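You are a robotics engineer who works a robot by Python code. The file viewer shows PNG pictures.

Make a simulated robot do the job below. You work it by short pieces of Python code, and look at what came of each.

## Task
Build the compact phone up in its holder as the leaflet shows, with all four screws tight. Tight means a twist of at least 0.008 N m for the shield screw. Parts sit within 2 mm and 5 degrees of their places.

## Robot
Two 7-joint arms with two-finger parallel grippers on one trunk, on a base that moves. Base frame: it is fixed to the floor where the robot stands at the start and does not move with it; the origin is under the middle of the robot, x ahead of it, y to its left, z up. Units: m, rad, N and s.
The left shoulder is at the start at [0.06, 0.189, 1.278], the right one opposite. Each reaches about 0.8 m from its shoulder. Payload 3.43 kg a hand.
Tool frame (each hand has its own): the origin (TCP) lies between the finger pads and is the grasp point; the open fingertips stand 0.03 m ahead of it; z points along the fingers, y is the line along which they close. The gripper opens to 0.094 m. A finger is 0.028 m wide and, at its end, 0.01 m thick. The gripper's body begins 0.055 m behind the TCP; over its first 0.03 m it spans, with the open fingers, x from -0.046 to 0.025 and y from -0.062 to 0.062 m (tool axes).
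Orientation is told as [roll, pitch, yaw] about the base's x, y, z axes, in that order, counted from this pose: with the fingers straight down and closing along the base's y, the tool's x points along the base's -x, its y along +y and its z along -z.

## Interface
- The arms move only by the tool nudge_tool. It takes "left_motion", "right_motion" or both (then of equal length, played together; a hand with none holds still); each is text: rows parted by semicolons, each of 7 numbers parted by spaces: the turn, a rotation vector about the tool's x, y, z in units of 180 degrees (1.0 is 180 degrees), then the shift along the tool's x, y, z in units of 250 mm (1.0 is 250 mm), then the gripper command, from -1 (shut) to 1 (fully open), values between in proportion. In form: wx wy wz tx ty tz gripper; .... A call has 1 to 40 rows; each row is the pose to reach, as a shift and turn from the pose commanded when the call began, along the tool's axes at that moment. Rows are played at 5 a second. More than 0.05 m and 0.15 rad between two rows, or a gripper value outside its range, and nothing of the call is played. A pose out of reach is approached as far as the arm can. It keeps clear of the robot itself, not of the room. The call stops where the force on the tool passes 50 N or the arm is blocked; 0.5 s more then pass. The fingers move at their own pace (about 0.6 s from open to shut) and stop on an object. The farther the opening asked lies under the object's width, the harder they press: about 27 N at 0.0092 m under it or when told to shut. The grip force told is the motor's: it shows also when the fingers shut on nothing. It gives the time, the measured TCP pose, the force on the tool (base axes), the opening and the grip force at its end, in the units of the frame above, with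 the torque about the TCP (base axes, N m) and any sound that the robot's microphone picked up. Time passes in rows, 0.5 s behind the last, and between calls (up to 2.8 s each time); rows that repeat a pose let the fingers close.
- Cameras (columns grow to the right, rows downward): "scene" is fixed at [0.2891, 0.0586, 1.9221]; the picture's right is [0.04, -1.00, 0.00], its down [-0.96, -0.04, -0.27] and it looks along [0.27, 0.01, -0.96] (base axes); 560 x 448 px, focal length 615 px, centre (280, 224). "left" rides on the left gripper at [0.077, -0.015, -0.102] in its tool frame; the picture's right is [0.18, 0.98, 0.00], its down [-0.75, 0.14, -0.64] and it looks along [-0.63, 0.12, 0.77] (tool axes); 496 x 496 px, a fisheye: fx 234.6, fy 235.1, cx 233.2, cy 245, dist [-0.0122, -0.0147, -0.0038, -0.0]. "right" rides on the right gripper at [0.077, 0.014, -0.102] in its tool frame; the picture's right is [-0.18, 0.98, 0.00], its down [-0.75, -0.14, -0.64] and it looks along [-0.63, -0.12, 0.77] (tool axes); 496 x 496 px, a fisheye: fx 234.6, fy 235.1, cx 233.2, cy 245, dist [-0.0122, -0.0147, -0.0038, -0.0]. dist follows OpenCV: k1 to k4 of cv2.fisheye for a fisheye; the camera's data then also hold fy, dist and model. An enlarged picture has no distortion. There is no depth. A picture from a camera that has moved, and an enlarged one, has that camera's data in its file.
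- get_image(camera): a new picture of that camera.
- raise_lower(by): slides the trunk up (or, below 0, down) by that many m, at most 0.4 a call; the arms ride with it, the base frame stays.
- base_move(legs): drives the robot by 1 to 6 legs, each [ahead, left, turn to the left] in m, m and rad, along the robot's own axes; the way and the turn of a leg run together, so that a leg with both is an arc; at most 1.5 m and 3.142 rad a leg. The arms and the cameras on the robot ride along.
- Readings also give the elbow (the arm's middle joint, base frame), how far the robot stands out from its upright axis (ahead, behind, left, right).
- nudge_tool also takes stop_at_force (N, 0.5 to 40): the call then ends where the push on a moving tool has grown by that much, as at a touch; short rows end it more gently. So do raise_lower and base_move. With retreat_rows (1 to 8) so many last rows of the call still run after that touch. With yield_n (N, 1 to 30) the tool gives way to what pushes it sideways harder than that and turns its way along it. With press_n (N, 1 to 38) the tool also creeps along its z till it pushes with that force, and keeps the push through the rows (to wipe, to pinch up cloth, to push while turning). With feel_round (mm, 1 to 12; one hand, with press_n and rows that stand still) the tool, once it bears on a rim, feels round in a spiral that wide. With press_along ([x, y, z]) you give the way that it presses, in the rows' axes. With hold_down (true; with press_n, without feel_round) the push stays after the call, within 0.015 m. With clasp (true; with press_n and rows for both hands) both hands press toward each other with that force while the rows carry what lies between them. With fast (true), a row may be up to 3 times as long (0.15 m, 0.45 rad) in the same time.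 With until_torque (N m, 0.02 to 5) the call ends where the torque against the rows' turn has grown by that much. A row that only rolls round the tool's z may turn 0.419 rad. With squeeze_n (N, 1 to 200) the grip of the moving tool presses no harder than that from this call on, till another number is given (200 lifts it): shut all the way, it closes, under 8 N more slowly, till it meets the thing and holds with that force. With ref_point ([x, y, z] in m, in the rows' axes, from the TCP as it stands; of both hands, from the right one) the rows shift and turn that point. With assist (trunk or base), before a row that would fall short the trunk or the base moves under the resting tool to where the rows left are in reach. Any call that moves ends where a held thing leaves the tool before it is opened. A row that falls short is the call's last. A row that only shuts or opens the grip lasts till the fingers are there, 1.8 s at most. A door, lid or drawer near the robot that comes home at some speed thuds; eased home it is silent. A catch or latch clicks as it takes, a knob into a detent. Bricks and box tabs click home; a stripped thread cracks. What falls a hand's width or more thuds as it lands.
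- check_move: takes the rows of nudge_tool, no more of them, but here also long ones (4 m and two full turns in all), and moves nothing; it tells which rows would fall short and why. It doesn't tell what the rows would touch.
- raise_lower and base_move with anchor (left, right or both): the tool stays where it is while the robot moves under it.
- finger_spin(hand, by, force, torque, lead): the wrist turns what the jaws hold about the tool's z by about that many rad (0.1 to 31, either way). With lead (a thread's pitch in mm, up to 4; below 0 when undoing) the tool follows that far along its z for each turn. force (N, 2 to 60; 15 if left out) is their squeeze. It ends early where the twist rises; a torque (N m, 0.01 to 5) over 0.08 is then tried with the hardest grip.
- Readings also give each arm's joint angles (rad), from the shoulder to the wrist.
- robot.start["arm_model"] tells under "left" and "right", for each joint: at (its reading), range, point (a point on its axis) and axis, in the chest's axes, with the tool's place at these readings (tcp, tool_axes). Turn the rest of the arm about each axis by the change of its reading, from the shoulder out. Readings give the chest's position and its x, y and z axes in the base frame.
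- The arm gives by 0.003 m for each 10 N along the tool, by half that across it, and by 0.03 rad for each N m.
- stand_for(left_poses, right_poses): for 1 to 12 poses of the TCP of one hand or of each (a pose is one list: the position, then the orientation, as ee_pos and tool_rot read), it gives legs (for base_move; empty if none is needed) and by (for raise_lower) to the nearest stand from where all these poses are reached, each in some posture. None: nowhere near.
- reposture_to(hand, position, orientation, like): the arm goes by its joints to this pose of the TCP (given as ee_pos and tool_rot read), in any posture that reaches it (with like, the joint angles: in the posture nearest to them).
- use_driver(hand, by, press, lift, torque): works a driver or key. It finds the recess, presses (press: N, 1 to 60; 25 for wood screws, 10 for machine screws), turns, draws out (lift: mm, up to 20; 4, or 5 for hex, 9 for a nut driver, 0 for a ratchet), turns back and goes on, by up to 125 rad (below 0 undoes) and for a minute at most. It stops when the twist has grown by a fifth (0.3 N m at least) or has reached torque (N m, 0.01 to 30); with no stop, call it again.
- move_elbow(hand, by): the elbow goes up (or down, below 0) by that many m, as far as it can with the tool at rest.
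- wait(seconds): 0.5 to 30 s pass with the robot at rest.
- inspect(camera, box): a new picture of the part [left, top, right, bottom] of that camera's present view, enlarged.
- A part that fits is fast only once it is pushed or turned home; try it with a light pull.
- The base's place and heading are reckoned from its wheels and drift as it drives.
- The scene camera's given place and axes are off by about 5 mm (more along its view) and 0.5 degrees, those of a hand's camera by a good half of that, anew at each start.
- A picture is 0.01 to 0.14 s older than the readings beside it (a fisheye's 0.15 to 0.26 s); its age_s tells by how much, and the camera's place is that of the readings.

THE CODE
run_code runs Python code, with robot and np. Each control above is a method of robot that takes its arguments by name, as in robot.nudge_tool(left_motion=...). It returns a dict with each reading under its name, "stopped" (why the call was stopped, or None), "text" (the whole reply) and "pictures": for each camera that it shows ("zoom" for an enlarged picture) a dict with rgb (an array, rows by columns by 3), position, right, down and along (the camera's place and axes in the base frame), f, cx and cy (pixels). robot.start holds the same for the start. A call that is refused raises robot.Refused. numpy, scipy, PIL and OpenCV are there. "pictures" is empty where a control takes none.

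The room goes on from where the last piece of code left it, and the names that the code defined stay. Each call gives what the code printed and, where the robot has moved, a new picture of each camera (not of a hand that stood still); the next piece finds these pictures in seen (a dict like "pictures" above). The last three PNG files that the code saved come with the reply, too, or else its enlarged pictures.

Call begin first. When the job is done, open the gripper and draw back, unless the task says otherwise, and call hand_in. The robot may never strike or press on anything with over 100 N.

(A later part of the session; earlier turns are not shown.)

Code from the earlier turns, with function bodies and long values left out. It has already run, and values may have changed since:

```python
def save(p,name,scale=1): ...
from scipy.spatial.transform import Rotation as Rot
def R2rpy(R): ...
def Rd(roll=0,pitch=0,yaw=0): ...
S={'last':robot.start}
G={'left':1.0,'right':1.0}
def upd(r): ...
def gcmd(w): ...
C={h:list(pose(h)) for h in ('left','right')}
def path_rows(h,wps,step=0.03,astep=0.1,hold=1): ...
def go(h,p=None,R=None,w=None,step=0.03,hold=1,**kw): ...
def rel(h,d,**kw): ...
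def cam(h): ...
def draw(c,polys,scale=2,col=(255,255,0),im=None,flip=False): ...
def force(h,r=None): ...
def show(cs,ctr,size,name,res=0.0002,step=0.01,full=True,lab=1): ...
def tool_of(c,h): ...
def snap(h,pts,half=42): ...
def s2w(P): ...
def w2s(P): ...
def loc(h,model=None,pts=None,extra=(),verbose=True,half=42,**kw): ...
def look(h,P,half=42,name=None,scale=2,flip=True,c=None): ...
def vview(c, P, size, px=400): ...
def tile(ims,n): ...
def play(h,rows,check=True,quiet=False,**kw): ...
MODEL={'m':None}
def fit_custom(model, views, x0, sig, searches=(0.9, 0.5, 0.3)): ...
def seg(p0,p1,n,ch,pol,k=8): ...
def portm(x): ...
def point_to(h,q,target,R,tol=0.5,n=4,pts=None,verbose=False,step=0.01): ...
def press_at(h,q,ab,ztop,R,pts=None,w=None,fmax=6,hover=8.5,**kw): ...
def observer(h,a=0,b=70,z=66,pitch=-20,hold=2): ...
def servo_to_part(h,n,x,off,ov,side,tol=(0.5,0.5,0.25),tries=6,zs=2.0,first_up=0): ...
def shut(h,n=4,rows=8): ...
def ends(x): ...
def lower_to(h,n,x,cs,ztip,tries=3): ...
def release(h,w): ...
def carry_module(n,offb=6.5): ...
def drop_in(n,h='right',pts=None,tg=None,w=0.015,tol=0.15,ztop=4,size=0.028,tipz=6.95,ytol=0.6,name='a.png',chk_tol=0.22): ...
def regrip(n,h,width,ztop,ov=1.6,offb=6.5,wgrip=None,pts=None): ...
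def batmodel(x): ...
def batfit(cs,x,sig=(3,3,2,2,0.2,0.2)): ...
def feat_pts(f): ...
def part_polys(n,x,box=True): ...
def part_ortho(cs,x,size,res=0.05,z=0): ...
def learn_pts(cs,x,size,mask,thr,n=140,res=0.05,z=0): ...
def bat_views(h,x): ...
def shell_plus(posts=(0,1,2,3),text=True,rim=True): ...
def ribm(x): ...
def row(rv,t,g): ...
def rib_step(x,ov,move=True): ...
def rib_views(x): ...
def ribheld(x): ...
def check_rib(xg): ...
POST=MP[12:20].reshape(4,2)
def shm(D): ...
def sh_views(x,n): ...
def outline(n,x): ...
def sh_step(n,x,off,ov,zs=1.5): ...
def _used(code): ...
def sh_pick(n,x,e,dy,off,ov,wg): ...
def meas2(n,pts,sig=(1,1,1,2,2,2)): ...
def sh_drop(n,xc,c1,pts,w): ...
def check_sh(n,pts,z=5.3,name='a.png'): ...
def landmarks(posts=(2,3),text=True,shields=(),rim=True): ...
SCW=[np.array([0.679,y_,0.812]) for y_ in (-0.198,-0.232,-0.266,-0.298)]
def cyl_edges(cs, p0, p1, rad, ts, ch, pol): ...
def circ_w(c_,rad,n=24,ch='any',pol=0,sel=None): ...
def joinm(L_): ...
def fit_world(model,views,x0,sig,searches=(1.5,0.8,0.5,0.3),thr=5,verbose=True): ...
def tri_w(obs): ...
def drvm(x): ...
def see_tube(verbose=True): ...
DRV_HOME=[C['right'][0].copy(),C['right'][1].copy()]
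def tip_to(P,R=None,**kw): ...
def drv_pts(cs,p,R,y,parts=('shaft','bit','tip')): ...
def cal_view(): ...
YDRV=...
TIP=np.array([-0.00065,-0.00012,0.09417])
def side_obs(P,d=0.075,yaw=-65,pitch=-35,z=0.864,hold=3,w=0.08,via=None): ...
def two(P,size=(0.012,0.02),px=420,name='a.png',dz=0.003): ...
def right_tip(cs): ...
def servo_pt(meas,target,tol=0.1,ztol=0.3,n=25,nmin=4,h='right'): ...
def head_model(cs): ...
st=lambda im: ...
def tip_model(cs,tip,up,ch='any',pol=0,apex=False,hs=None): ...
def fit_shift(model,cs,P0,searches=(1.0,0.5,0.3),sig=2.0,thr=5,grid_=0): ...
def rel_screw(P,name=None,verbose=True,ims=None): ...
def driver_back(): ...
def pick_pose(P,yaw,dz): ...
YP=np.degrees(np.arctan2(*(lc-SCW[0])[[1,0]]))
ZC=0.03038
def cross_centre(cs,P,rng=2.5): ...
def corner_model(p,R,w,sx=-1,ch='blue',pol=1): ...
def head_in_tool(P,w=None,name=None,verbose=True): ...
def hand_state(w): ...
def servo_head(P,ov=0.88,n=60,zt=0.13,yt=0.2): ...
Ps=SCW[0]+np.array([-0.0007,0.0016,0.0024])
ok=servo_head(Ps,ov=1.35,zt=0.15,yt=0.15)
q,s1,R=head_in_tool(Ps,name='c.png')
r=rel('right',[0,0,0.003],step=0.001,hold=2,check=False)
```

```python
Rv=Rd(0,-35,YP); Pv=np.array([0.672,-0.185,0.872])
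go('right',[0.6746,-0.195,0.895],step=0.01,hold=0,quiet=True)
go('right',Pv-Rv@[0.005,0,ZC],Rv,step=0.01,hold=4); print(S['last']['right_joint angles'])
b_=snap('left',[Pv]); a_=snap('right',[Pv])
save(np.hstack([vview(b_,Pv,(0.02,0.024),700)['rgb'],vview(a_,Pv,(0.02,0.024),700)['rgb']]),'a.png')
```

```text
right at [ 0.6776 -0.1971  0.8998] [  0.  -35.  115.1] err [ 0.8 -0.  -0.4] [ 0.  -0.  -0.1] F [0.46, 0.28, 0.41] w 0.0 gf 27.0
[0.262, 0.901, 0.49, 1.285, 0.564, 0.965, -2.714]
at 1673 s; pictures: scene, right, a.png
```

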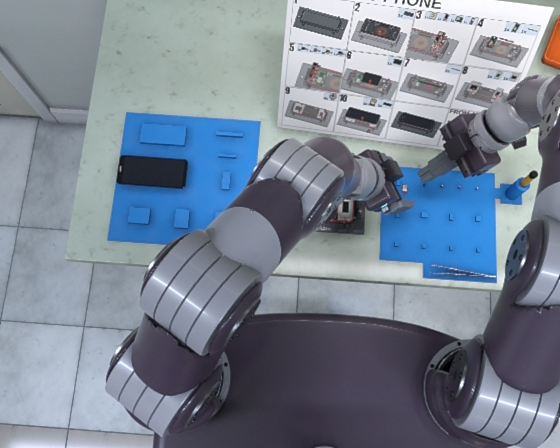

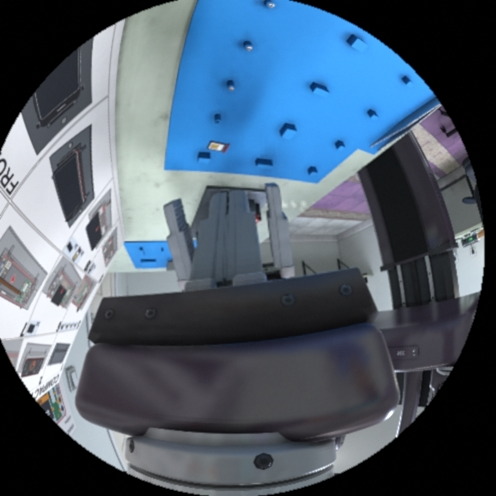

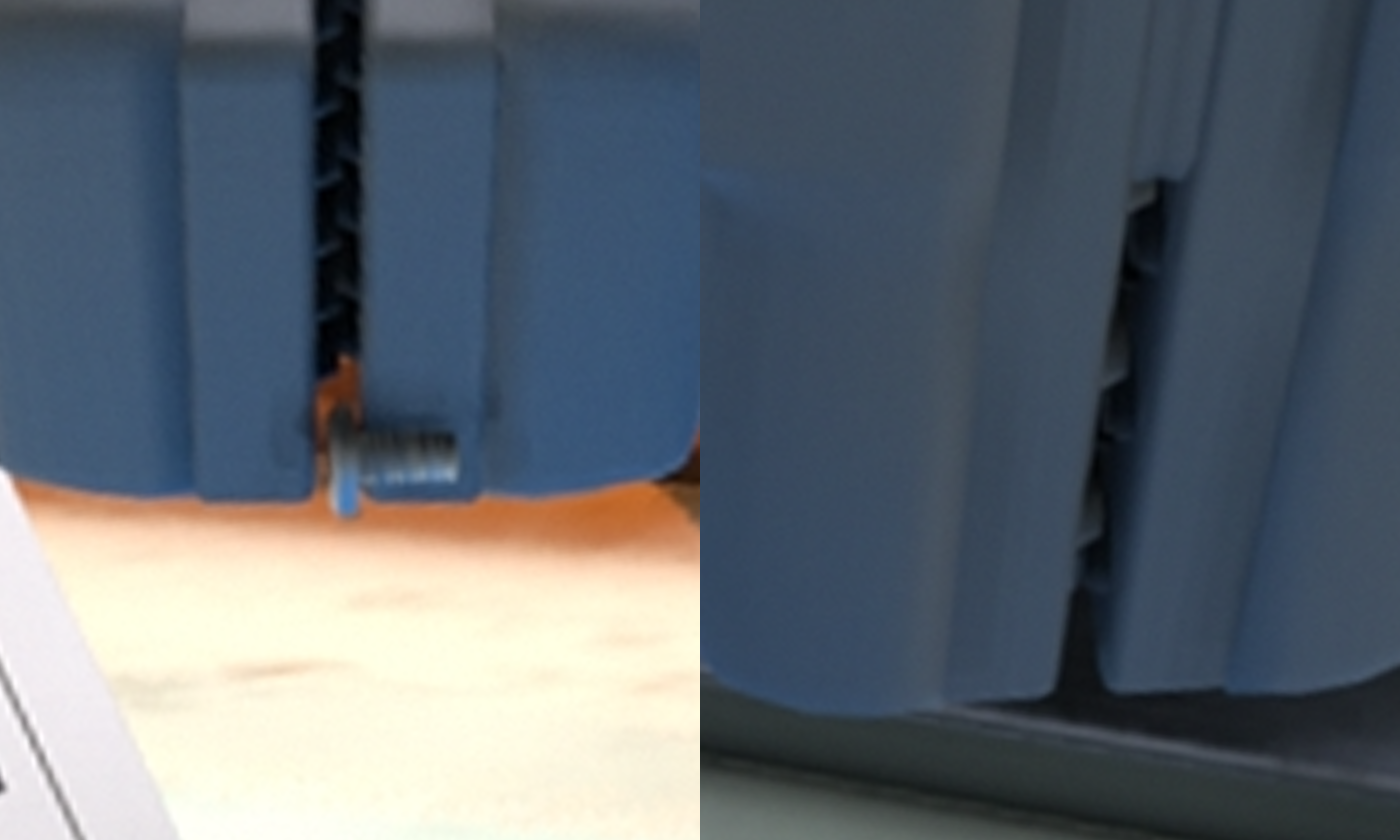

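```python
Rv=Rd(0,0,YP); PARK=np.array([0.650,-0.212,0.8035])
go('right',[0.668,-0.197,0.885],Rv,step=0.01,hold=0,quiet=True)
go('right',PARK+[0,0,0.012]-Rv@[0.0095,0,ZC],Rv,step=0.01,hold=2,quiet=True)
go('right',PARK+[0,0,0.0042]-Rv@[0.0095,0,ZC],Rv,step=0.003,hold=4,check=False)
go('right',PARK+[0,0,0.0030]-Rv@[0.0095,0,ZC],Rv,step=0.003,hold=4,check=False)
release('right',0.0105); rel('right',[0,0,0.012],step=0.003,hold=1,quiet=True); go('right',w=0.03,hold=4,quiet=True)
a_,b_,vs=two(PARK,size=(0.02,0.02),px=600,dz=0.001)
```

```text
right at [ 0.646  -0.2034  0.8381] [  0.    0.  115.1] err [ 1.2 -0.8 -0.1] [-0.1 -0.2 -0.1] F [0.0, 0.02, -0.02] w 0.0 gf 27.0
right at [ 0.646  -0.2034  0.8369] [  0.    0.  115.1] err [0.1 0.4 0.7] [-0.1 -0.2 -0.1] F [-0.14, -0.32, 0.06] w 0.0 gf 27.0
right at [ 0.646  -0.2034  0.8369] [  0.    0.  115.1] err [-0.1  0.7  0.7] [-0.  -0.1 -0.1] F [-0.02, 0.03, -0.15] w 0.0109 gf 0.0
at 1684 s; pictures: scene, right, a.png
```

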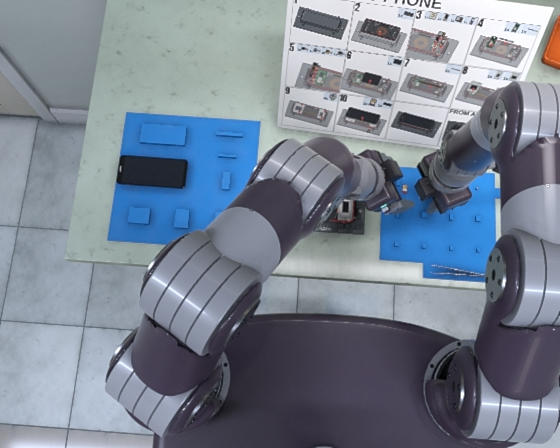

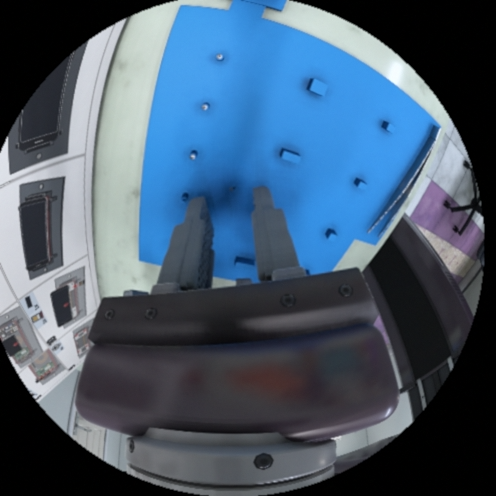

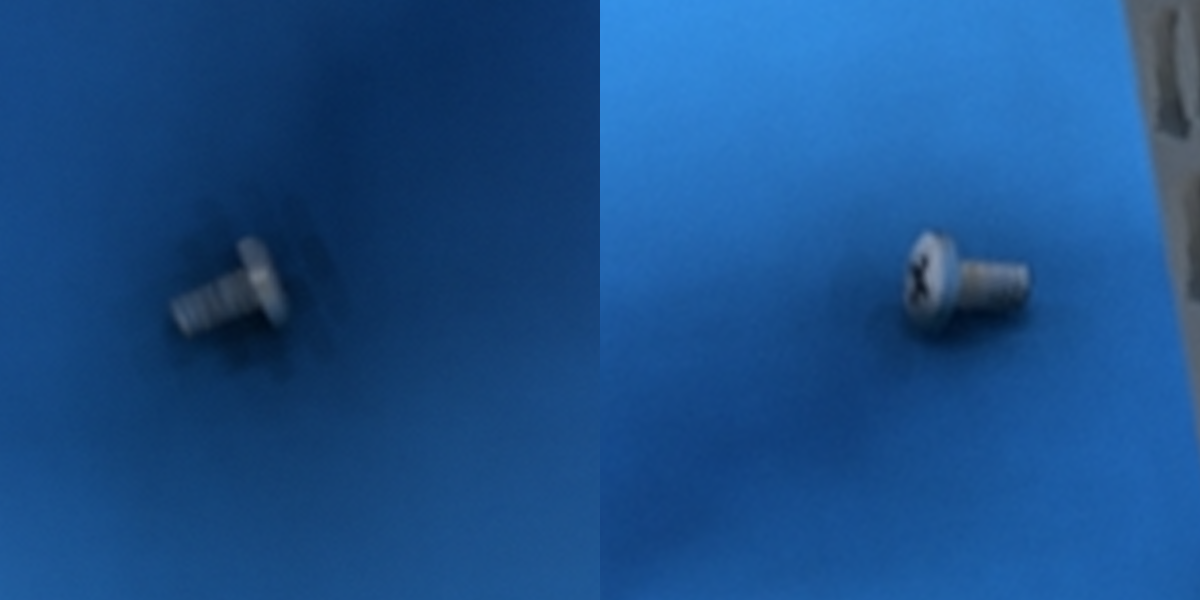

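```python
def driver_take(xoff=0.4):
    go('right',np.r_[C['right'][0][:2],0.975],hold=0,quiet=True,step=0.025)
    go('right',[0.665,-0.29,0.98],Rd(0,0,20),w=0.05,hold=0,quiet=True)
    go('right',np.r_[DRV_HOME[0][:2],0.98],DRV_HOME[1],hold=0,quiet=True)
    go('right',DRV_HOME[0],step=0.012,hold=4,quiet=True); wants=[]
    for k in range(20):
        q,V,m_,R_=see_tube(False); wants.append(C['right'][0]+R_@np.array([q[0]-xoff,q[1],q[2]-36.5])*1e-3)
        if k>0 and abs(q[0]-xoff)<0.2 and abs(q[1])<0.35: break
        pm=np.mean(wants[-6:],0); rows=path_rows('right',[(pm,C['right'][1])],step=0.004,hold=4)
        if np.linalg.norm(pm-C['right'][0])<0.0006: rows=[(pm+[0,0,0.0009],C['right'][1],G['right'])]*2+rows
        play('right',rows,quiet=True,check=False)
    play('right',[(C['right'][0],C['right'][1],gcmd(w_)) for w_ in (0.03,0.02,0.018,0.018,0.0115,0.0115,0.0115,0.0115)],check=False,squeeze_n=200,quiet=True)
    play('right',[(C['right'][0],C['right'][1],-1.0)]*6,check=False)
    rel('right',[0,0,0.01],step=0.003,hold=1,quiet=True); rel('right',[0,0,0.075],step=0.008,hold=4,quiet=True); return q
qd=driver_take()
tip_to(np.array([0.66,-0.30,0.885]),Rd(0,0,0),hold=0,quiet=True)
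Pc=SCW[1]+[0,0,0.03]; CAL=[]
side_obs(SCW[1],via=0.88)
for yw in (-35.5,54.5,144.5):
    tip_to(Pc,Rd(0,0,yw),hold=4,quiet=True,step=0.02); a_=snap('right',[Pc]); b_=snap('left',[Pc+[0,0,0.01]]); CAL.append((a_,b_))
ims=[]
for a_,b_ in CAL:
    t1,up=right_tip(a_); t1f,_=fit_shift(lambda q:tip_model(a_,q,up),a_,t1,(0.4,0.3),grid_=1.5,thr=3); t2,_=fit_shift(lambda q:tip_model(b_,q,up),b_,t1,(0.4,0.3),grid_=3)
    p,R=tool_of(a_[0],'right'); print('right fit in tool',((t1f-p)@R*1e3).round(2),'left-right',((t2-t1f)*1e3).round(2))
    for cs,t_ in ((a_,t1f),(b_,t2)):
        v=vview(cs,t_+[0,0,0.005],(0.006,0.014),250); ims.append(np.array(draw(v,[[q] for q in tip_model(cs,t_,up,apex=True)[0]],1,(255,0,0))))
save(np.hstack(ims),'a.png')
```

```text
tube in tool [ 0.47  0.25 36.86] tilt [ -0.11  -0.08 -35.53]
tube in tool [ 1.33 -0.36 36.74] tilt [ -0.11  -0.13 -35.52]
tube in tool [ 0.01  0.39 36.  ] tilt [ -0.14  -0.14 -35.51]
tube in tool [ 0.58 -0.21 36.67] tilt [ -0.15  -0.12 -35.5 ]
right at [ 0.6697 -0.3627  0.8987] [  0.    0.  -35.5] err [-0.3 -0.4 -0.7] [-0.1 -0.   0. ] F [0.13, -0.14, 0.9] w 0.0127 gf 27.2
right fit in tool [ 0.65 -0.1  94.68] left-right [ 0.73 -0.63 -0.26]
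right fit in tool [ 0.78 -0.13 94.73] left-right [-0.05  0.67  0.67]
right fit in tool [ 0.73 -0.07 94.72] left-right [0.03 1.34 0.55]
at 1722 s; pictures: scene, right, left, a.png
```

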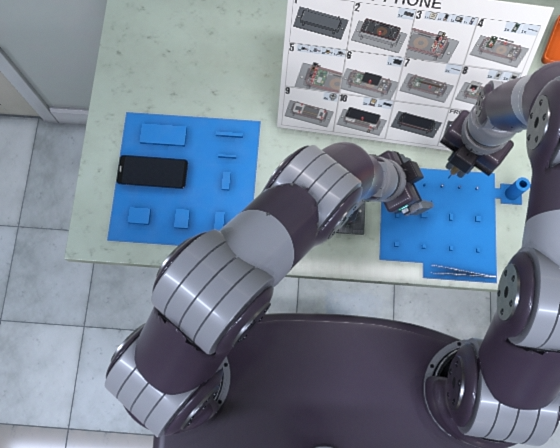

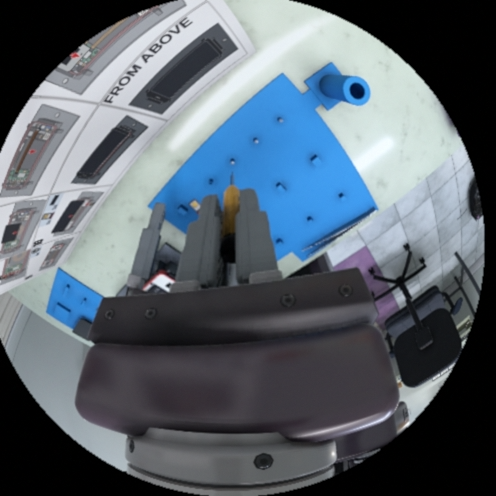

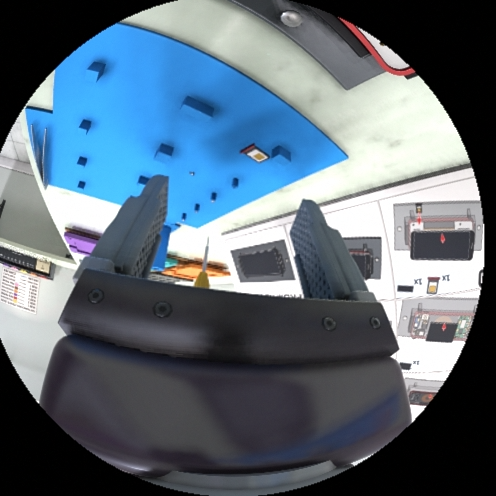

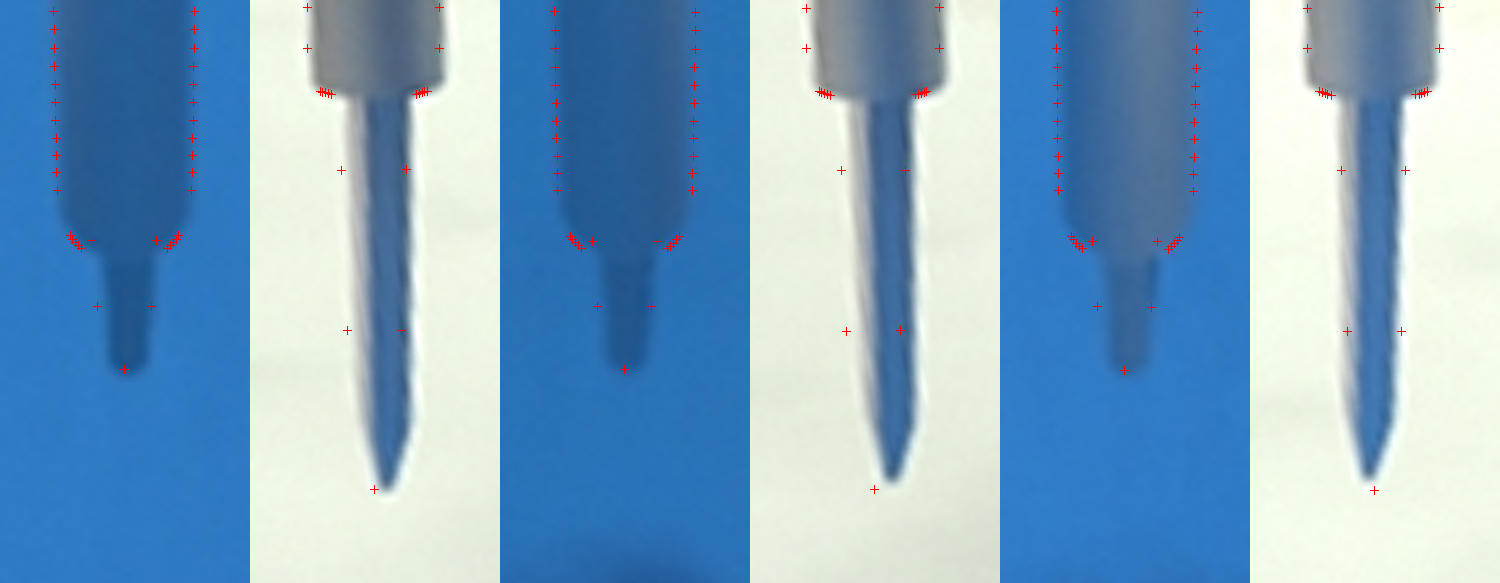

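```python
def calib_drv(CAL,z0):
    base=[]
    for a_,b_ in CAL:
        p,R=tool_of(a_[0],'right'); t1,up=right_tip(a_); t2,v=fit_shift(lambda q:tip_model(b_,q,up),b_,t1,(0.4,0.3),grid_=3)
        e1=np.cross(v,[0,0,1.]); e1/=np.linalg.norm(e1); base.append((R,t2,e1,np.cross(v,e1)))
    def m(x):
        o=[]
        for k,((a_,b_),(R,t2,e1,e2)) in enumerate(zip(CAL,base)):
            up=R@np.array([x[0],x[1],-1.0]); up/=np.linalg.norm(up); o.append(tip_model(b_,t2+(x[2+2*k]*e1+x[3+2*k]*e2)*1e-3,up))
        return o
    x=fit_world(m,[c[1] for c in CAL],np.r_[YDRV[3:5],np.zeros(2*len(CAL))],[.05,.05]+[1]*(2*len(CAL)),searches=(0.5,0.4,0.3)); YDRV[3:5]=x[:2]; T=[]
    for a_,b_ in CAL:
        p,R=tool_of(a_[0],'right'); t1,up=right_tip(a_); t1f,v=fit_shift(lambda q:tip_model(a_,q,up),a_,t1,(0.4,0.3),grid_=1.5,thr=3)
        q=(t1f-p)@R*1e3; vt=v@R; T.append(q+vt*(z0-q[2])/vt[2])
    YDRV[:3]=np.mean(T,0); TIP[:]=YDRV[:3]*1e-3; print(YDRV[:5],np.std(T,0))
calib_drv(CAL,94.4)
def Rdrv(yaw):
    # hand orientation that puts the driver upright
    up=np.array([YDRV[3],YDRV[4],-1.0]); up/=np.linalg.norm(up); ax=np.cross(up,[0,0,-1.0]); return Rd(0,0,yaw)@Rot.from_rotvec(ax).as_matrix()
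print(Rdrv(54.5)@np.array([YDRV[3],YDRV[4],-1.0]))
tip_to(SCW[1]+[0,0,0.008],Rdrv(54.5),hold=4,step=0.01,quiet=True)
d,s1=rel_screw(SCW[1],'a.png'); print(s1-SCW[1])
```

```text
x [-0.03  0.    0.23  0.08  0.42 -0.01 -0.22 -0.09] inl [(42, 42), (41, 42), (42, 42)] sd [0.   0.   0.02 0.02 0.03 0.02 0.02 0.02]
[ 4.276   0.5032 94.4    -0.0301  0.0001] [2.3276 0.4333 0.    ]
[0.     0.     1.0005]
 tip-head [ 0.27 -1.61  8.42] res 0.21 F [-0.26 -0.2  -0.18]
[-0.0003  0.0011  0.0002]
at 1726 s; pictures: scene, right, a.png
```

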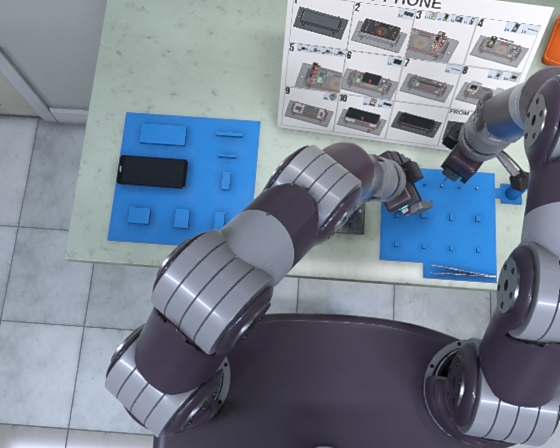

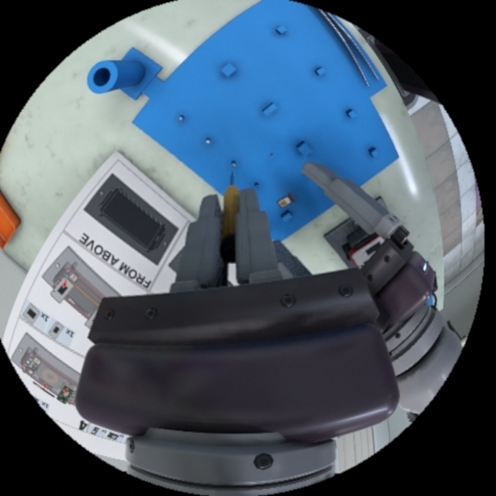

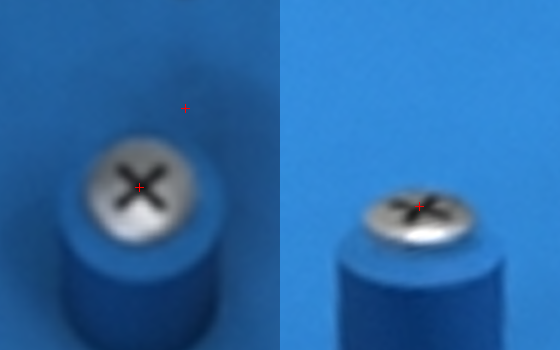

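```python
YDRV[:3]=[1.05,-0.05,94.4]; T=[]
for a_,b_ in CAL:
    p,R=tool_of(a_[0],'right'); t1,up=right_tip(a_); t1f,v=fit_shift(lambda q:tip_model(a_,q,up),a_,t1,(0.4,0.3),thr=3,sig=0.3)
    q=(t1f-p)@R*1e3; vt=v@R; T.append(q+vt*(94.4-q[2])/vt[2])
print(np.array(T)); YDRV[:3]=np.mean(T,0); TIP[:]=YDRV[:3]*1e-3
tip_to(SCW[1]+[0,0,0.003],Rdrv(54.5),hold=4,step=0.004,quiet=True)
d,s1=rel_screw(SCW[1],'a.png')
```

```text
[[ 1.0539 -0.1002 94.4   ]
 [ 1.0753 -0.1133 94.4   ]
 [ 1.0732 -0.1025 94.4   ]]
 tip-head [ 0.54 -1.12  2.59] res 0.02 F [-0.22 -0.12 -0.12]
at 1727 s; pictures: scene, right, a.png
```

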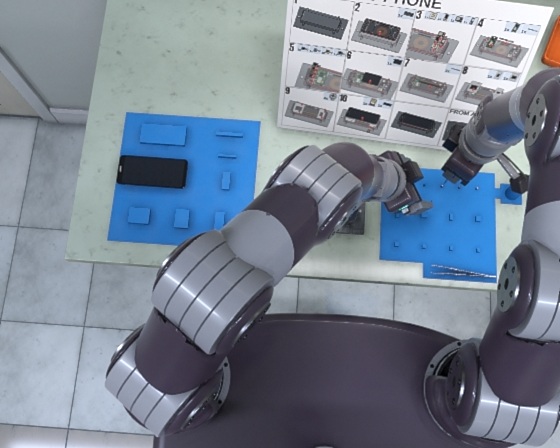

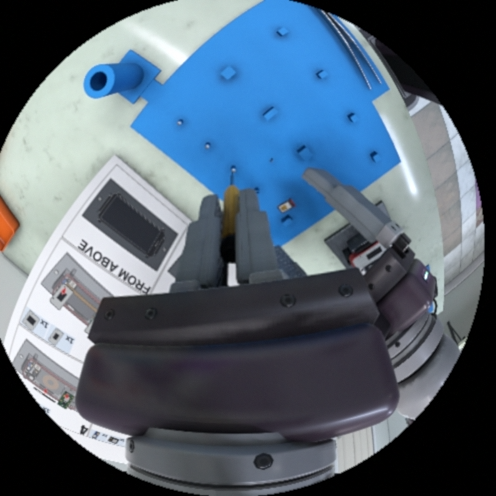

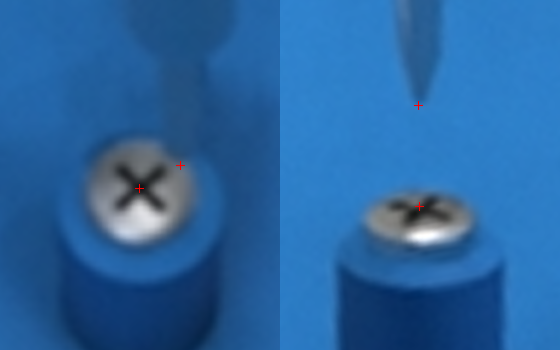

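```python
def ref_views(P,Pn):
    a_=snap('right',[(P+Pn)/2+[0,0,0.002]]); b_=snap('left',[P+[0,0,0.012]]); return a_,b_
def tip_vs_ref(P,Pn,ref=None,ims=None):
    a_,b_=ref_views(P,Pn); t1,up=right_tip(a_)
    n1=cross_centre(a_,Pn); n2,_=fit_shift(head_model(b_),b_,Pn,(0.4,0.3),grid_=3.0)
    if ref is None:
        s1=cross_centre(a_,P); s2,_=fit_shift(head_model(b_),b_,P,(0.4,0.3),grid_=3.0); return (s1-n1,s2-n2)
    s1=n1+ref[0]; s2=n2+ref[1]; t2,_=fit_shift(lambda q:tip_model(b_,q,up),b_,t1+(s2-s1),(0.4,0.3),grid_=1.5)
    vs_=[(s-c[0]['position'])/np.linalg.norm(s-c[0]['position']) for s,c in ((s1,a_),(s2,b_))]
    A_=np.vstack([np.eye(3)-np.outer(v,v) for v in vs_]); y_=np.r_[A_[:3]@(t1-s1),A_[3:]@(t2-s2)]; d=np.linalg.lstsq(A_,y_,rcond=None)[0]
    if ims is not None: ims.append(np.vstack([np.array(draw(vview(cs,s_+[0,0,0.001],(0.008,0.010),280),[[s_],[t_]],1,(255,0,0))) for cs,s_,t_ in ((a_,s1,t1),(b_,s2,t2))]))
    return d
rel('right',[0,0,0.005],hold=4,quiet=True)
REFS=tip_vs_ref(SCW[1],SCW[2]); print(REFS)
d=tip_vs_ref(SCW[1],SCW[2],REFS); print(d); rel('right',np.array([0,0,0.0015])-d,step=0.003,hold=4,quiet=True)
ok,pm=servo_pt(lambda:tip_vs_ref(SCW[1],SCW[2],REFS),[0,0,1.3],tol=0.6,n=8,nmin=8)
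ims=[]; zc=pm[2]-0.0013-0.0008-0.0008
for k in range(14):
    play('right',[(pm-[0,0,0.0008],C['right'][1],-1.0)]*3+[(np.r_[pm[:2],zc],C['right'][1],-1.0)]*6,check=False,quiet=True)
    im_=[]; d=tip_vs_ref(SCW[1],SCW[2],REFS,im_); f=force('right'); print((d*1e3).round(2),f)
    if np.linalg.norm(d[:2])<0.00017 and f[2]>1.2: break
    pm[:2]-=0.25*d[:2]
ims+=im_
if np.linalg.norm(d[:2])<0.00025:
    play('right',[(C['right'][0]+[0,0,0.025],C['right'][1],-1.0)]*5,check=False,quiet=True)
    pt=C['right'][0]+C['right'][1]@TIP
    a_,b_,vs=two(pt,size=(0.008,0.010),px=280,name=None,dz=0); ims.append(tile(vs,1))
    a_,b_,vs=two(SCW[1],size=(0.008,0.010),px=280,name=None,dz=0); ims.append(tile(vs,1))
save(np.hstack(ims),'a.png')
```

```text
(array([0.001 , 0.0328, 0.    ]), array([0.0004, 0.034 , 0.0003]))
[ 0.0005 -0.0011  0.0073]
servo False 8 err [-0.2   0.14  0.51] cmd-mean [ 0.02 -0.02 -0.06]
[ 0.03 -0.12 -0.99] [-0.17 -0.18  1.79]
at 1743 s; pictures: scene, right, a.png
```

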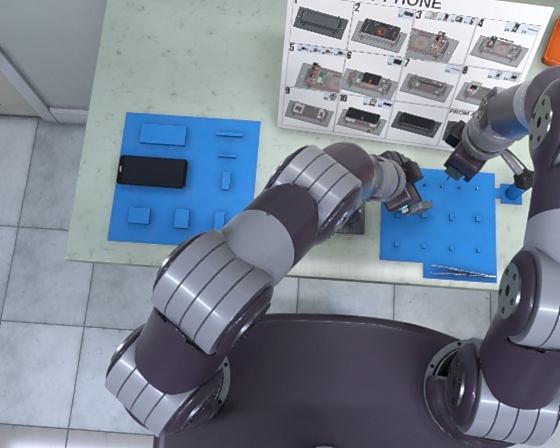

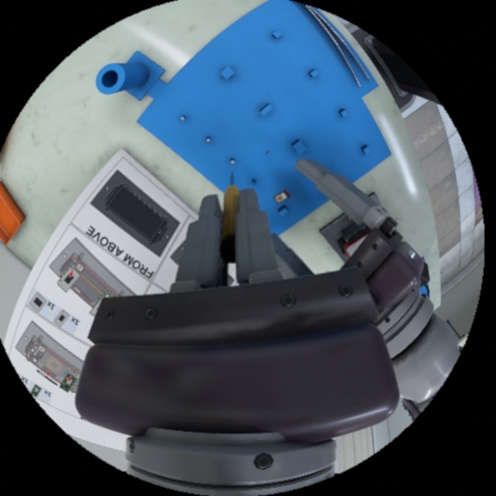

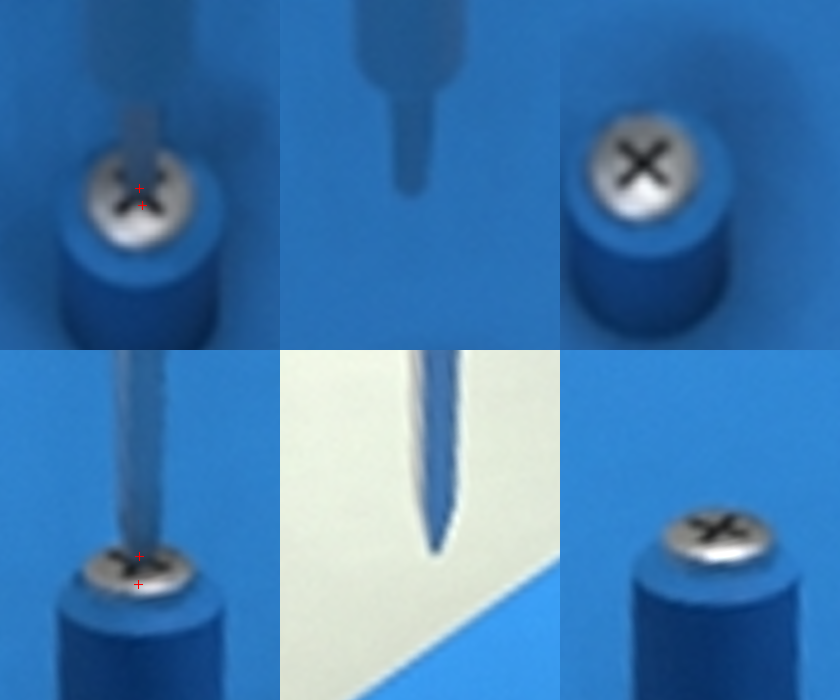

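```python
def twist_rows(pt,y0,y1,n=None,dz=0.0):
    n=n or int(np.ceil(abs(y1-y0)/8)); o=[]
    for i in range(1,n+1):
        R=Rdrv(y0+(y1-y0)*i/n); o.append((pt+[0,0,dz*i/n]-R@TIP,R,-1.0))
    return o
go('right',pm+[0,0,0.003],step=0.008,hold=2,quiet=True)
ok,pm=servo_pt(lambda:tip_vs_ref(SCW[1],SCW[2],REFS),[0,0,1.3],tol=0.6,n=5,nmin=5)
ims=[]; zc=pm[2]-0.0013-0.0008-0.0018
go('right',np.r_[pm[:2],zc],step=0.0015,hold=5,check=False); d=tip_vs_ref(SCW[1],SCW[2],REFS,ims); print((d*1e3).round(2))
pt=C['right'][0]+C['right'][1]@TIP
rows=twist_rows(pt,54.5,4.5); play('right',rows+[rows[-1]]*5,check=False); d=tip_vs_ref(SCW[1],SCW[2],REFS,ims); print((d*1e3).round(2))
for k in range(10):
    if np.linalg.norm(d[:2])<0.0002: break
    pc=C['right'][0]-np.r_[0.5*d[:2],0]
    play('right',[(pc+[0,0,0.0016],C['right'][1],-1.0)]*3+[(pc,C['right'][1],-1.0)]*6,check=False,quiet=True)
    im_=[]; d=tip_vs_ref(SCW[1],SCW[2],REFS,im_); print((d*1e3).round(2),force('right'))
rel('right',[0,0,0.012],step=0.004,hold=4,quiet=True,check=False)
pt=C['right'][0]+C['right'][1]@TIP
a_,b_,vs=two(pt,size=(0.008,0.010),px=280,name=None,dz=0); ims.append(tile(vs,1))
a_,b_,vs=two(SCW[1],size=(0.008,0.010),px=280,name=None,dz=0); ims.append(tile(vs,1))
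save(np.hstack(ims),'a.png')
```

```text
servo False 5 err [-0.35 -0.62  0.6 ] cmd-mean [ 0.07  0.12 -0.12]
right at [ 0.677  -0.232   0.9042] [ 0.  -1.7 54.5] err [0.4 0.1 1.8] [-0.1  0.1  0.3] F [-0.48, -0.58, 5.68] w 0.0127 gf 27.0
[ 0.28  0.5  -0.61]
right at [ 0.6763 -0.2307  0.9042] [ 0.  -1.7  4.5] err [0.4 0.5 1.5] [-0.3  0.1  0.2] F [-0.2, 0.14, 3.16] w 0.0127 gf 27.1
[-0.15 -0.06 -1.04]
at 1755 s; pictures: scene, right, a.png
```

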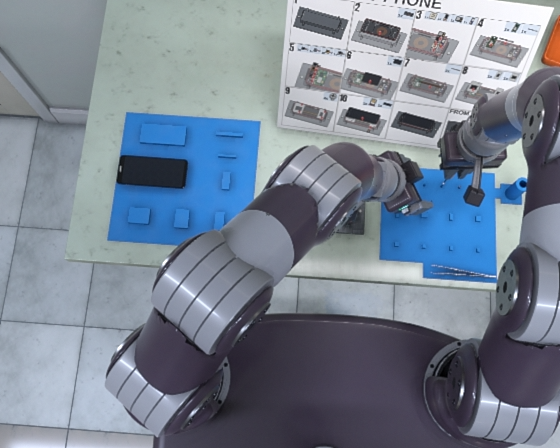

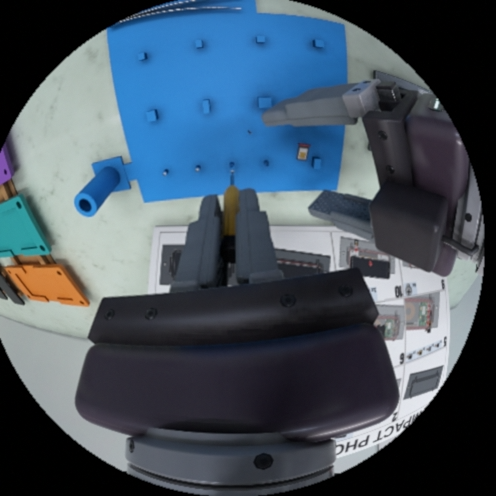

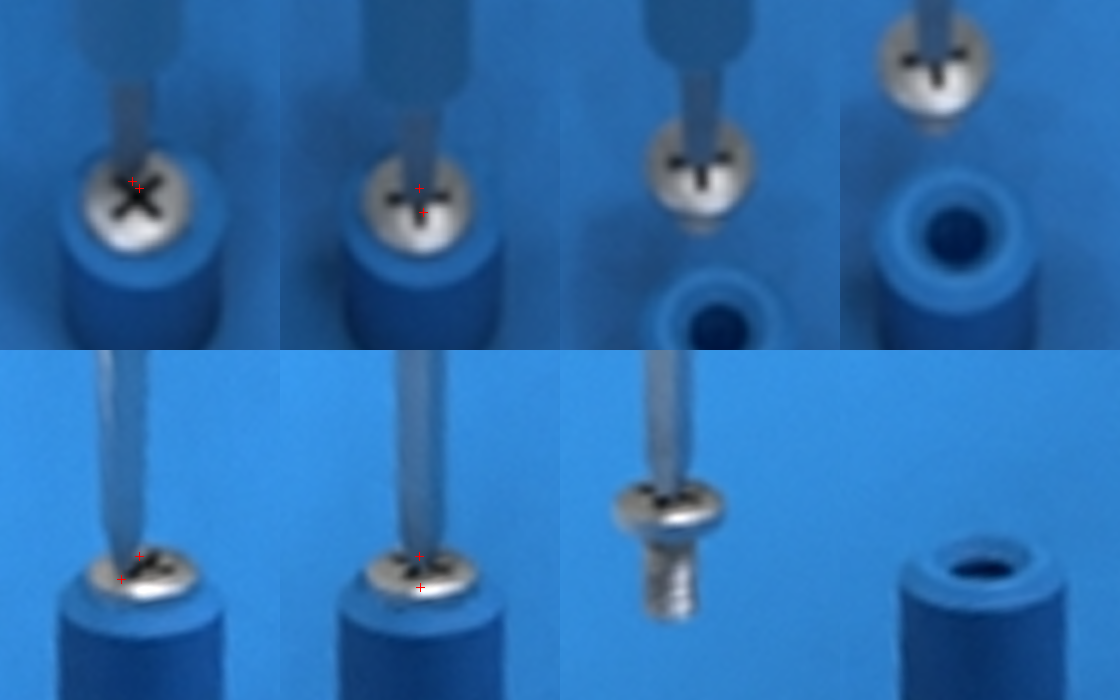

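```python
HOLE=[np.r_[POST[k],5.38] for k in range(4)]
def phone_obs(k,d=0.10):
    side_obs(s2w(HOLE[k]),d=d,yaw=-70,pitch=-36,z=0.876,via=0.90)
def carry_to(k,yaw=170):
    pt=C['right'][0]+C['right'][1]@TIP; y0=np.degrees(R2rpy(C['right'][1]))[2]
    tip_to(np.r_[pt[:2],0.86],step=0.006,hold=0,quiet=True)
    phone_obs(k)
    tip_to(s2w(HOLE[k]+[0,0,28]),Rdrv(60),step=0.01,hold=0,quiet=True)
    tip_to(s2w(HOLE[k]+[0,0,20]),Rdrv(yaw),step=0.01,hold=0,quiet=True)
    tip_to(s2w(HOLE[k]+[0,0,8]),step=0.004,hold=4)
carry_to(2); print(S['last']['right_joint angles'],S['last']['left_joint angles'])
PALL=[[0,44,5],[0,-50,5],[22,-5,5],[-22,-5,5],[20,-58,5],[-20,-58,5],[20,60,5],[-20,60,5]]
def tip_both(name=None,verbose=True,size=(0.009,0.013)):
    pt=C['right'][0]+C['right'][1]@TIP
    c1=loc('right',MODEL['m'],pts=PALL,extra=[pt],verbose=verbose); c2=loc('left',MODEL['m'],pts=PALL,extra=[pt+[0,0,0.01]],verbose=verbose)
    t1,up=right_tip(c1); t2,_=fit_shift(lambda q:tip_model(c2[-1:],q,up),c2[-1:],t1,(0.5,0.4,0.3),grid_=1.0)
    Q,res=tri_w([(c1[0],t1),(c2[0],t2)]); p,R=tool_of(c1[0],'right')
    if verbose: print('tip',w2s(Q).round(2),'res %.2f'%(res[0]*1e3),'in tool',((Q-p)@R*1e3).round(2),'lean',np.degrees(up[:2]).round(2),'F',force('right'))
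    ims=[np.array(draw(vview(cs[-1:],Q-[0,0,0.002],size,360),[[Q],[Q-up*0.0025]],1,(255,0,0))) for cs in (c1,c2)]
    if name: save(np.hstack(ims),name)
    return Q,(Q-p)@R*1e3,ims
Q,qt,ims=tip_both('a.png')
```

```text
right at [ 0.6399 -0.0571  0.9342] [  0.   -1.7 170. ] err [0.7 0.4 0.2] [ 0.  -0.2  0.1] F [-0.13, 0.03, -0.36] w 0.0127 gf 26.7
[-0.367, 0.496, 0.609, 1.655, 0.033, 0.403, -2.634] [-0.12, 0.223, 1.457, 1.267, 1.768, 0.564, -2.815]
loc n 175 inl 170 med 0.036 e [0.01 0.09 0.08] [-0.75  1.4   0.02]
loc n 213 inl 212 med 0.019 e [ 0.02  0.02 -0.09] [-0.29 -0.09 -0.33]
tip [ 14.57 -58.91  13.5 ] res 0.05 in tool [ 0.89 -0.11 94.74] lean [-0.04  0.05] F [-0.13  0.03 -0.36]
at 1772 s; pictures: scene, right, left, a.png
```

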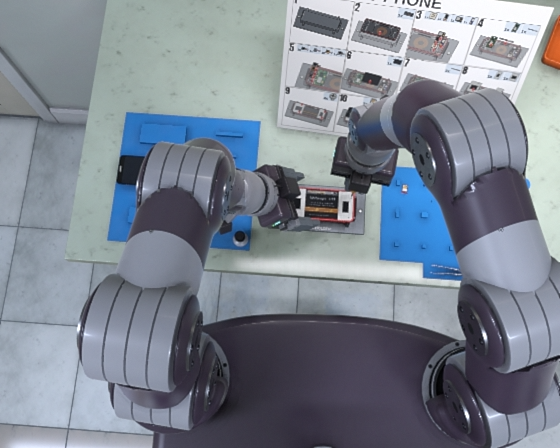

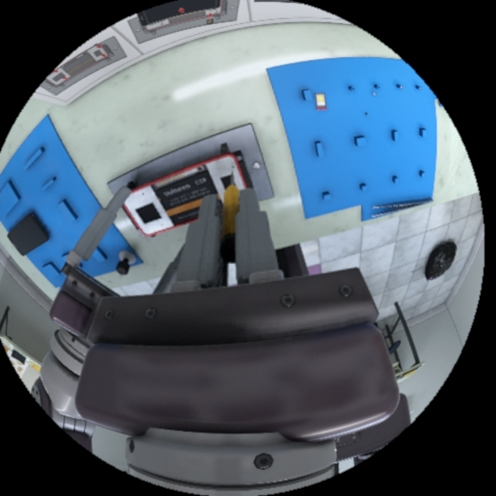

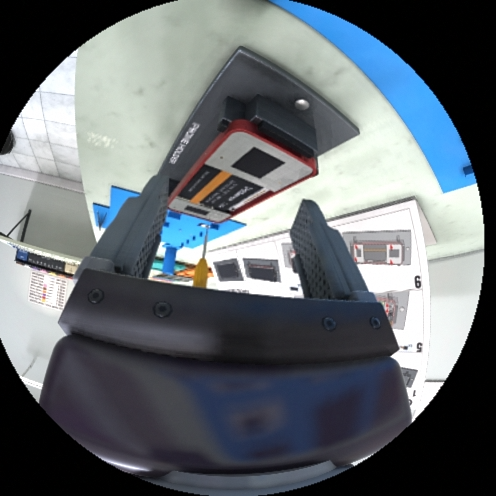

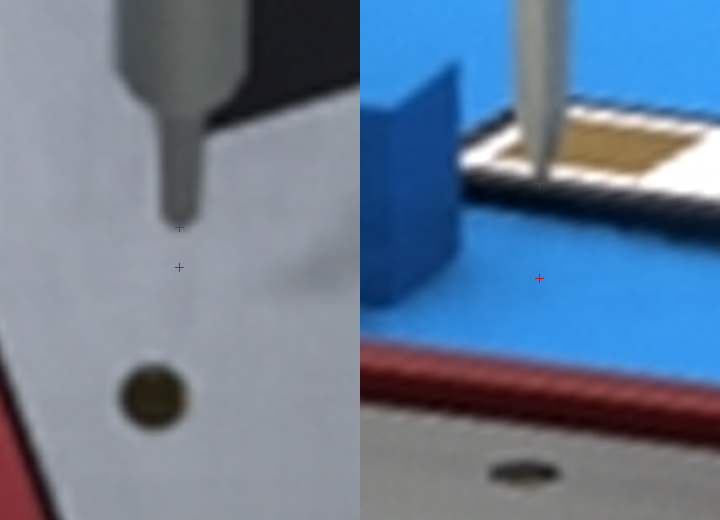

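```python
pts=[[x_,y_,0.805] for x_ in (0.63,0.675) for y_ in (-0.25,-0.205,-0.16,-0.115,-0.07)]
sc=cam('scene'); V=[look('scene',P,24,c=sc) for P in ([0.665,-0.235,0.805],[0.655,-0.17,0.805],[0.645,-0.11,0.805],[0.63,-0.06,0.83])]
save(tile(V,2),'a.png')
V=snap('right',pts); show(V,[0.655,-0.17,0.8035],np.array([0.10,0.22]),'b.png',res=0.00015,full=False)
```

```text
at 1772 s; pictures: a.png, b.png
```

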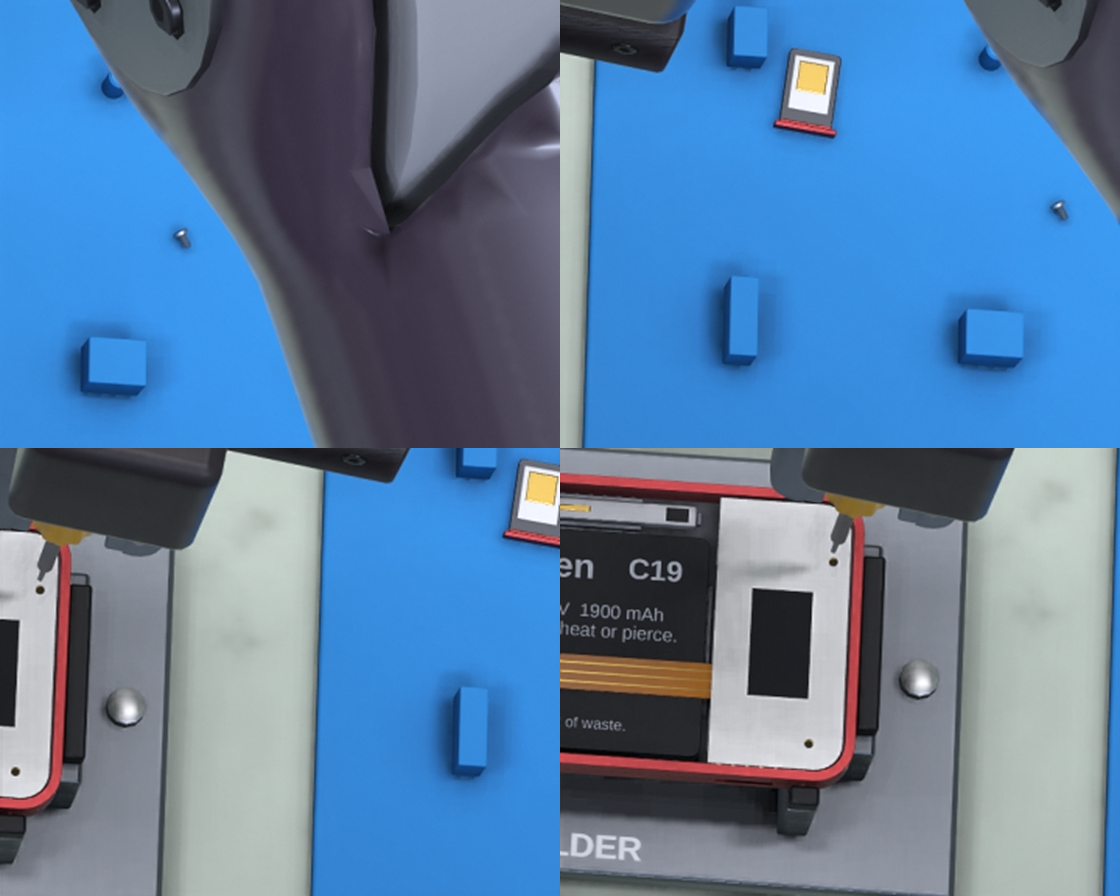

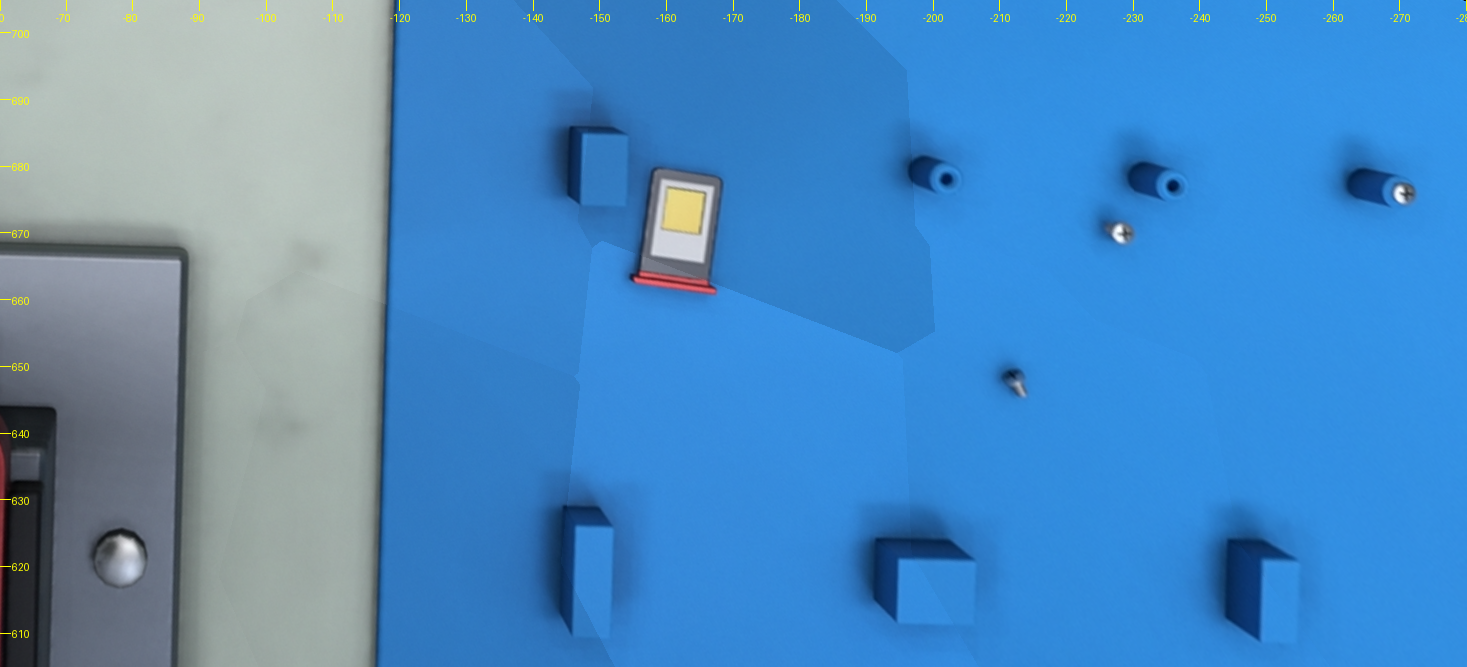

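```python
YDRV[:3]=[0.93,-0.12,94.7]; TIP[:]=YDRV[:3]*1e-3
def to_screws(P,yaw=4.5):
    pt=C['right'][0]+C['right'][1]@TIP
    tip_to(np.r_[pt[:2],0.86],step=0.02,hold=0,quiet=True)
    tip_to(np.r_[P[:2],0.855],Rdrv(yaw),hold=0,quiet=True)
    side_obs(P,via=0.895)
    tip_to(P+[0,0,0.008],step=0.012,hold=4,quiet=True)
to_screws(SCW[2])
def seat(P,Pn,REFS,depth=2.0,yaw=None,tol=0.2,ims=None):
    m=lambda i=None:tip_vs_ref(P,Pn,REFS,i)
    d=m(); rel('right',np.array([0,0,0.0015])-d,step=0.003,hold=4,quiet=True)
    ok,pm=servo_pt(m,[0,0,1.3],tol=0.6,n=6,nmin=6); zc=pm[2]-0.0013-depth*1e-3
    for k in range(14):
        play('right',[(pm-[0,0,0.0010],C['right'][1],-1.0)]*3+[(np.r_[pm[:2],zc],C['right'][1],-1.0)]*6,check=False,quiet=True)
        im_=[]; d=m(im_); f=force('right'); print((d*1e3).round(2),f)
        if np.linalg.norm(d[:2])<tol*1e-3 and f[2]>1.0: break
        pm[:2]-=0.3*d[:2]
    if ims is not None: ims+=im_
    return d
REF3=tip_vs_ref(SCW[2],SCW[3]); ims=[]
d=seat(SCW[2],SCW[3],REF3,depth=1.7,ims=ims)
rel('right',[0,0,0.0025],step=0.0025,hold=3,quiet=True,check=False); print((tip_vs_ref(SCW[2],SCW[3],REF3,ims)*1e3).round(2),S['last']['time'])
for t_ in (3,8,20):
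    upd(robot.wait(seconds=t_)); print((tip_vs_ref(SCW[2],SCW[3],REF3,ims)*1e3).round(2),S['last']['time'])
save(np.hstack(ims),'a.png')
```

```text
servo True 6 err [-0.05  0.55 -0.07] cmd-mean [ 0.01 -0.09  0.01]
[-0.15  0.41 -0.5 ] [-0.26 -0.07  2.76]
[-0.49  0.3  -0.52] [-0.33 -0.25  3.37]
[ 0.13 -0.28 -0.93] [-0.02 -0.17  3.  ]
[-0.15 -0.1  -1.04] [-0.03 -0.36  2.13]
[-0.47  0.16  0.27] 1802.5
[-0.46  0.07  0.55] 1805.5
[-0.46  0.07  0.52] 1813.5
[-0.45  0.07  0.49] 1833.5
at 1834 s; pictures: scene, right, left, a.png
```

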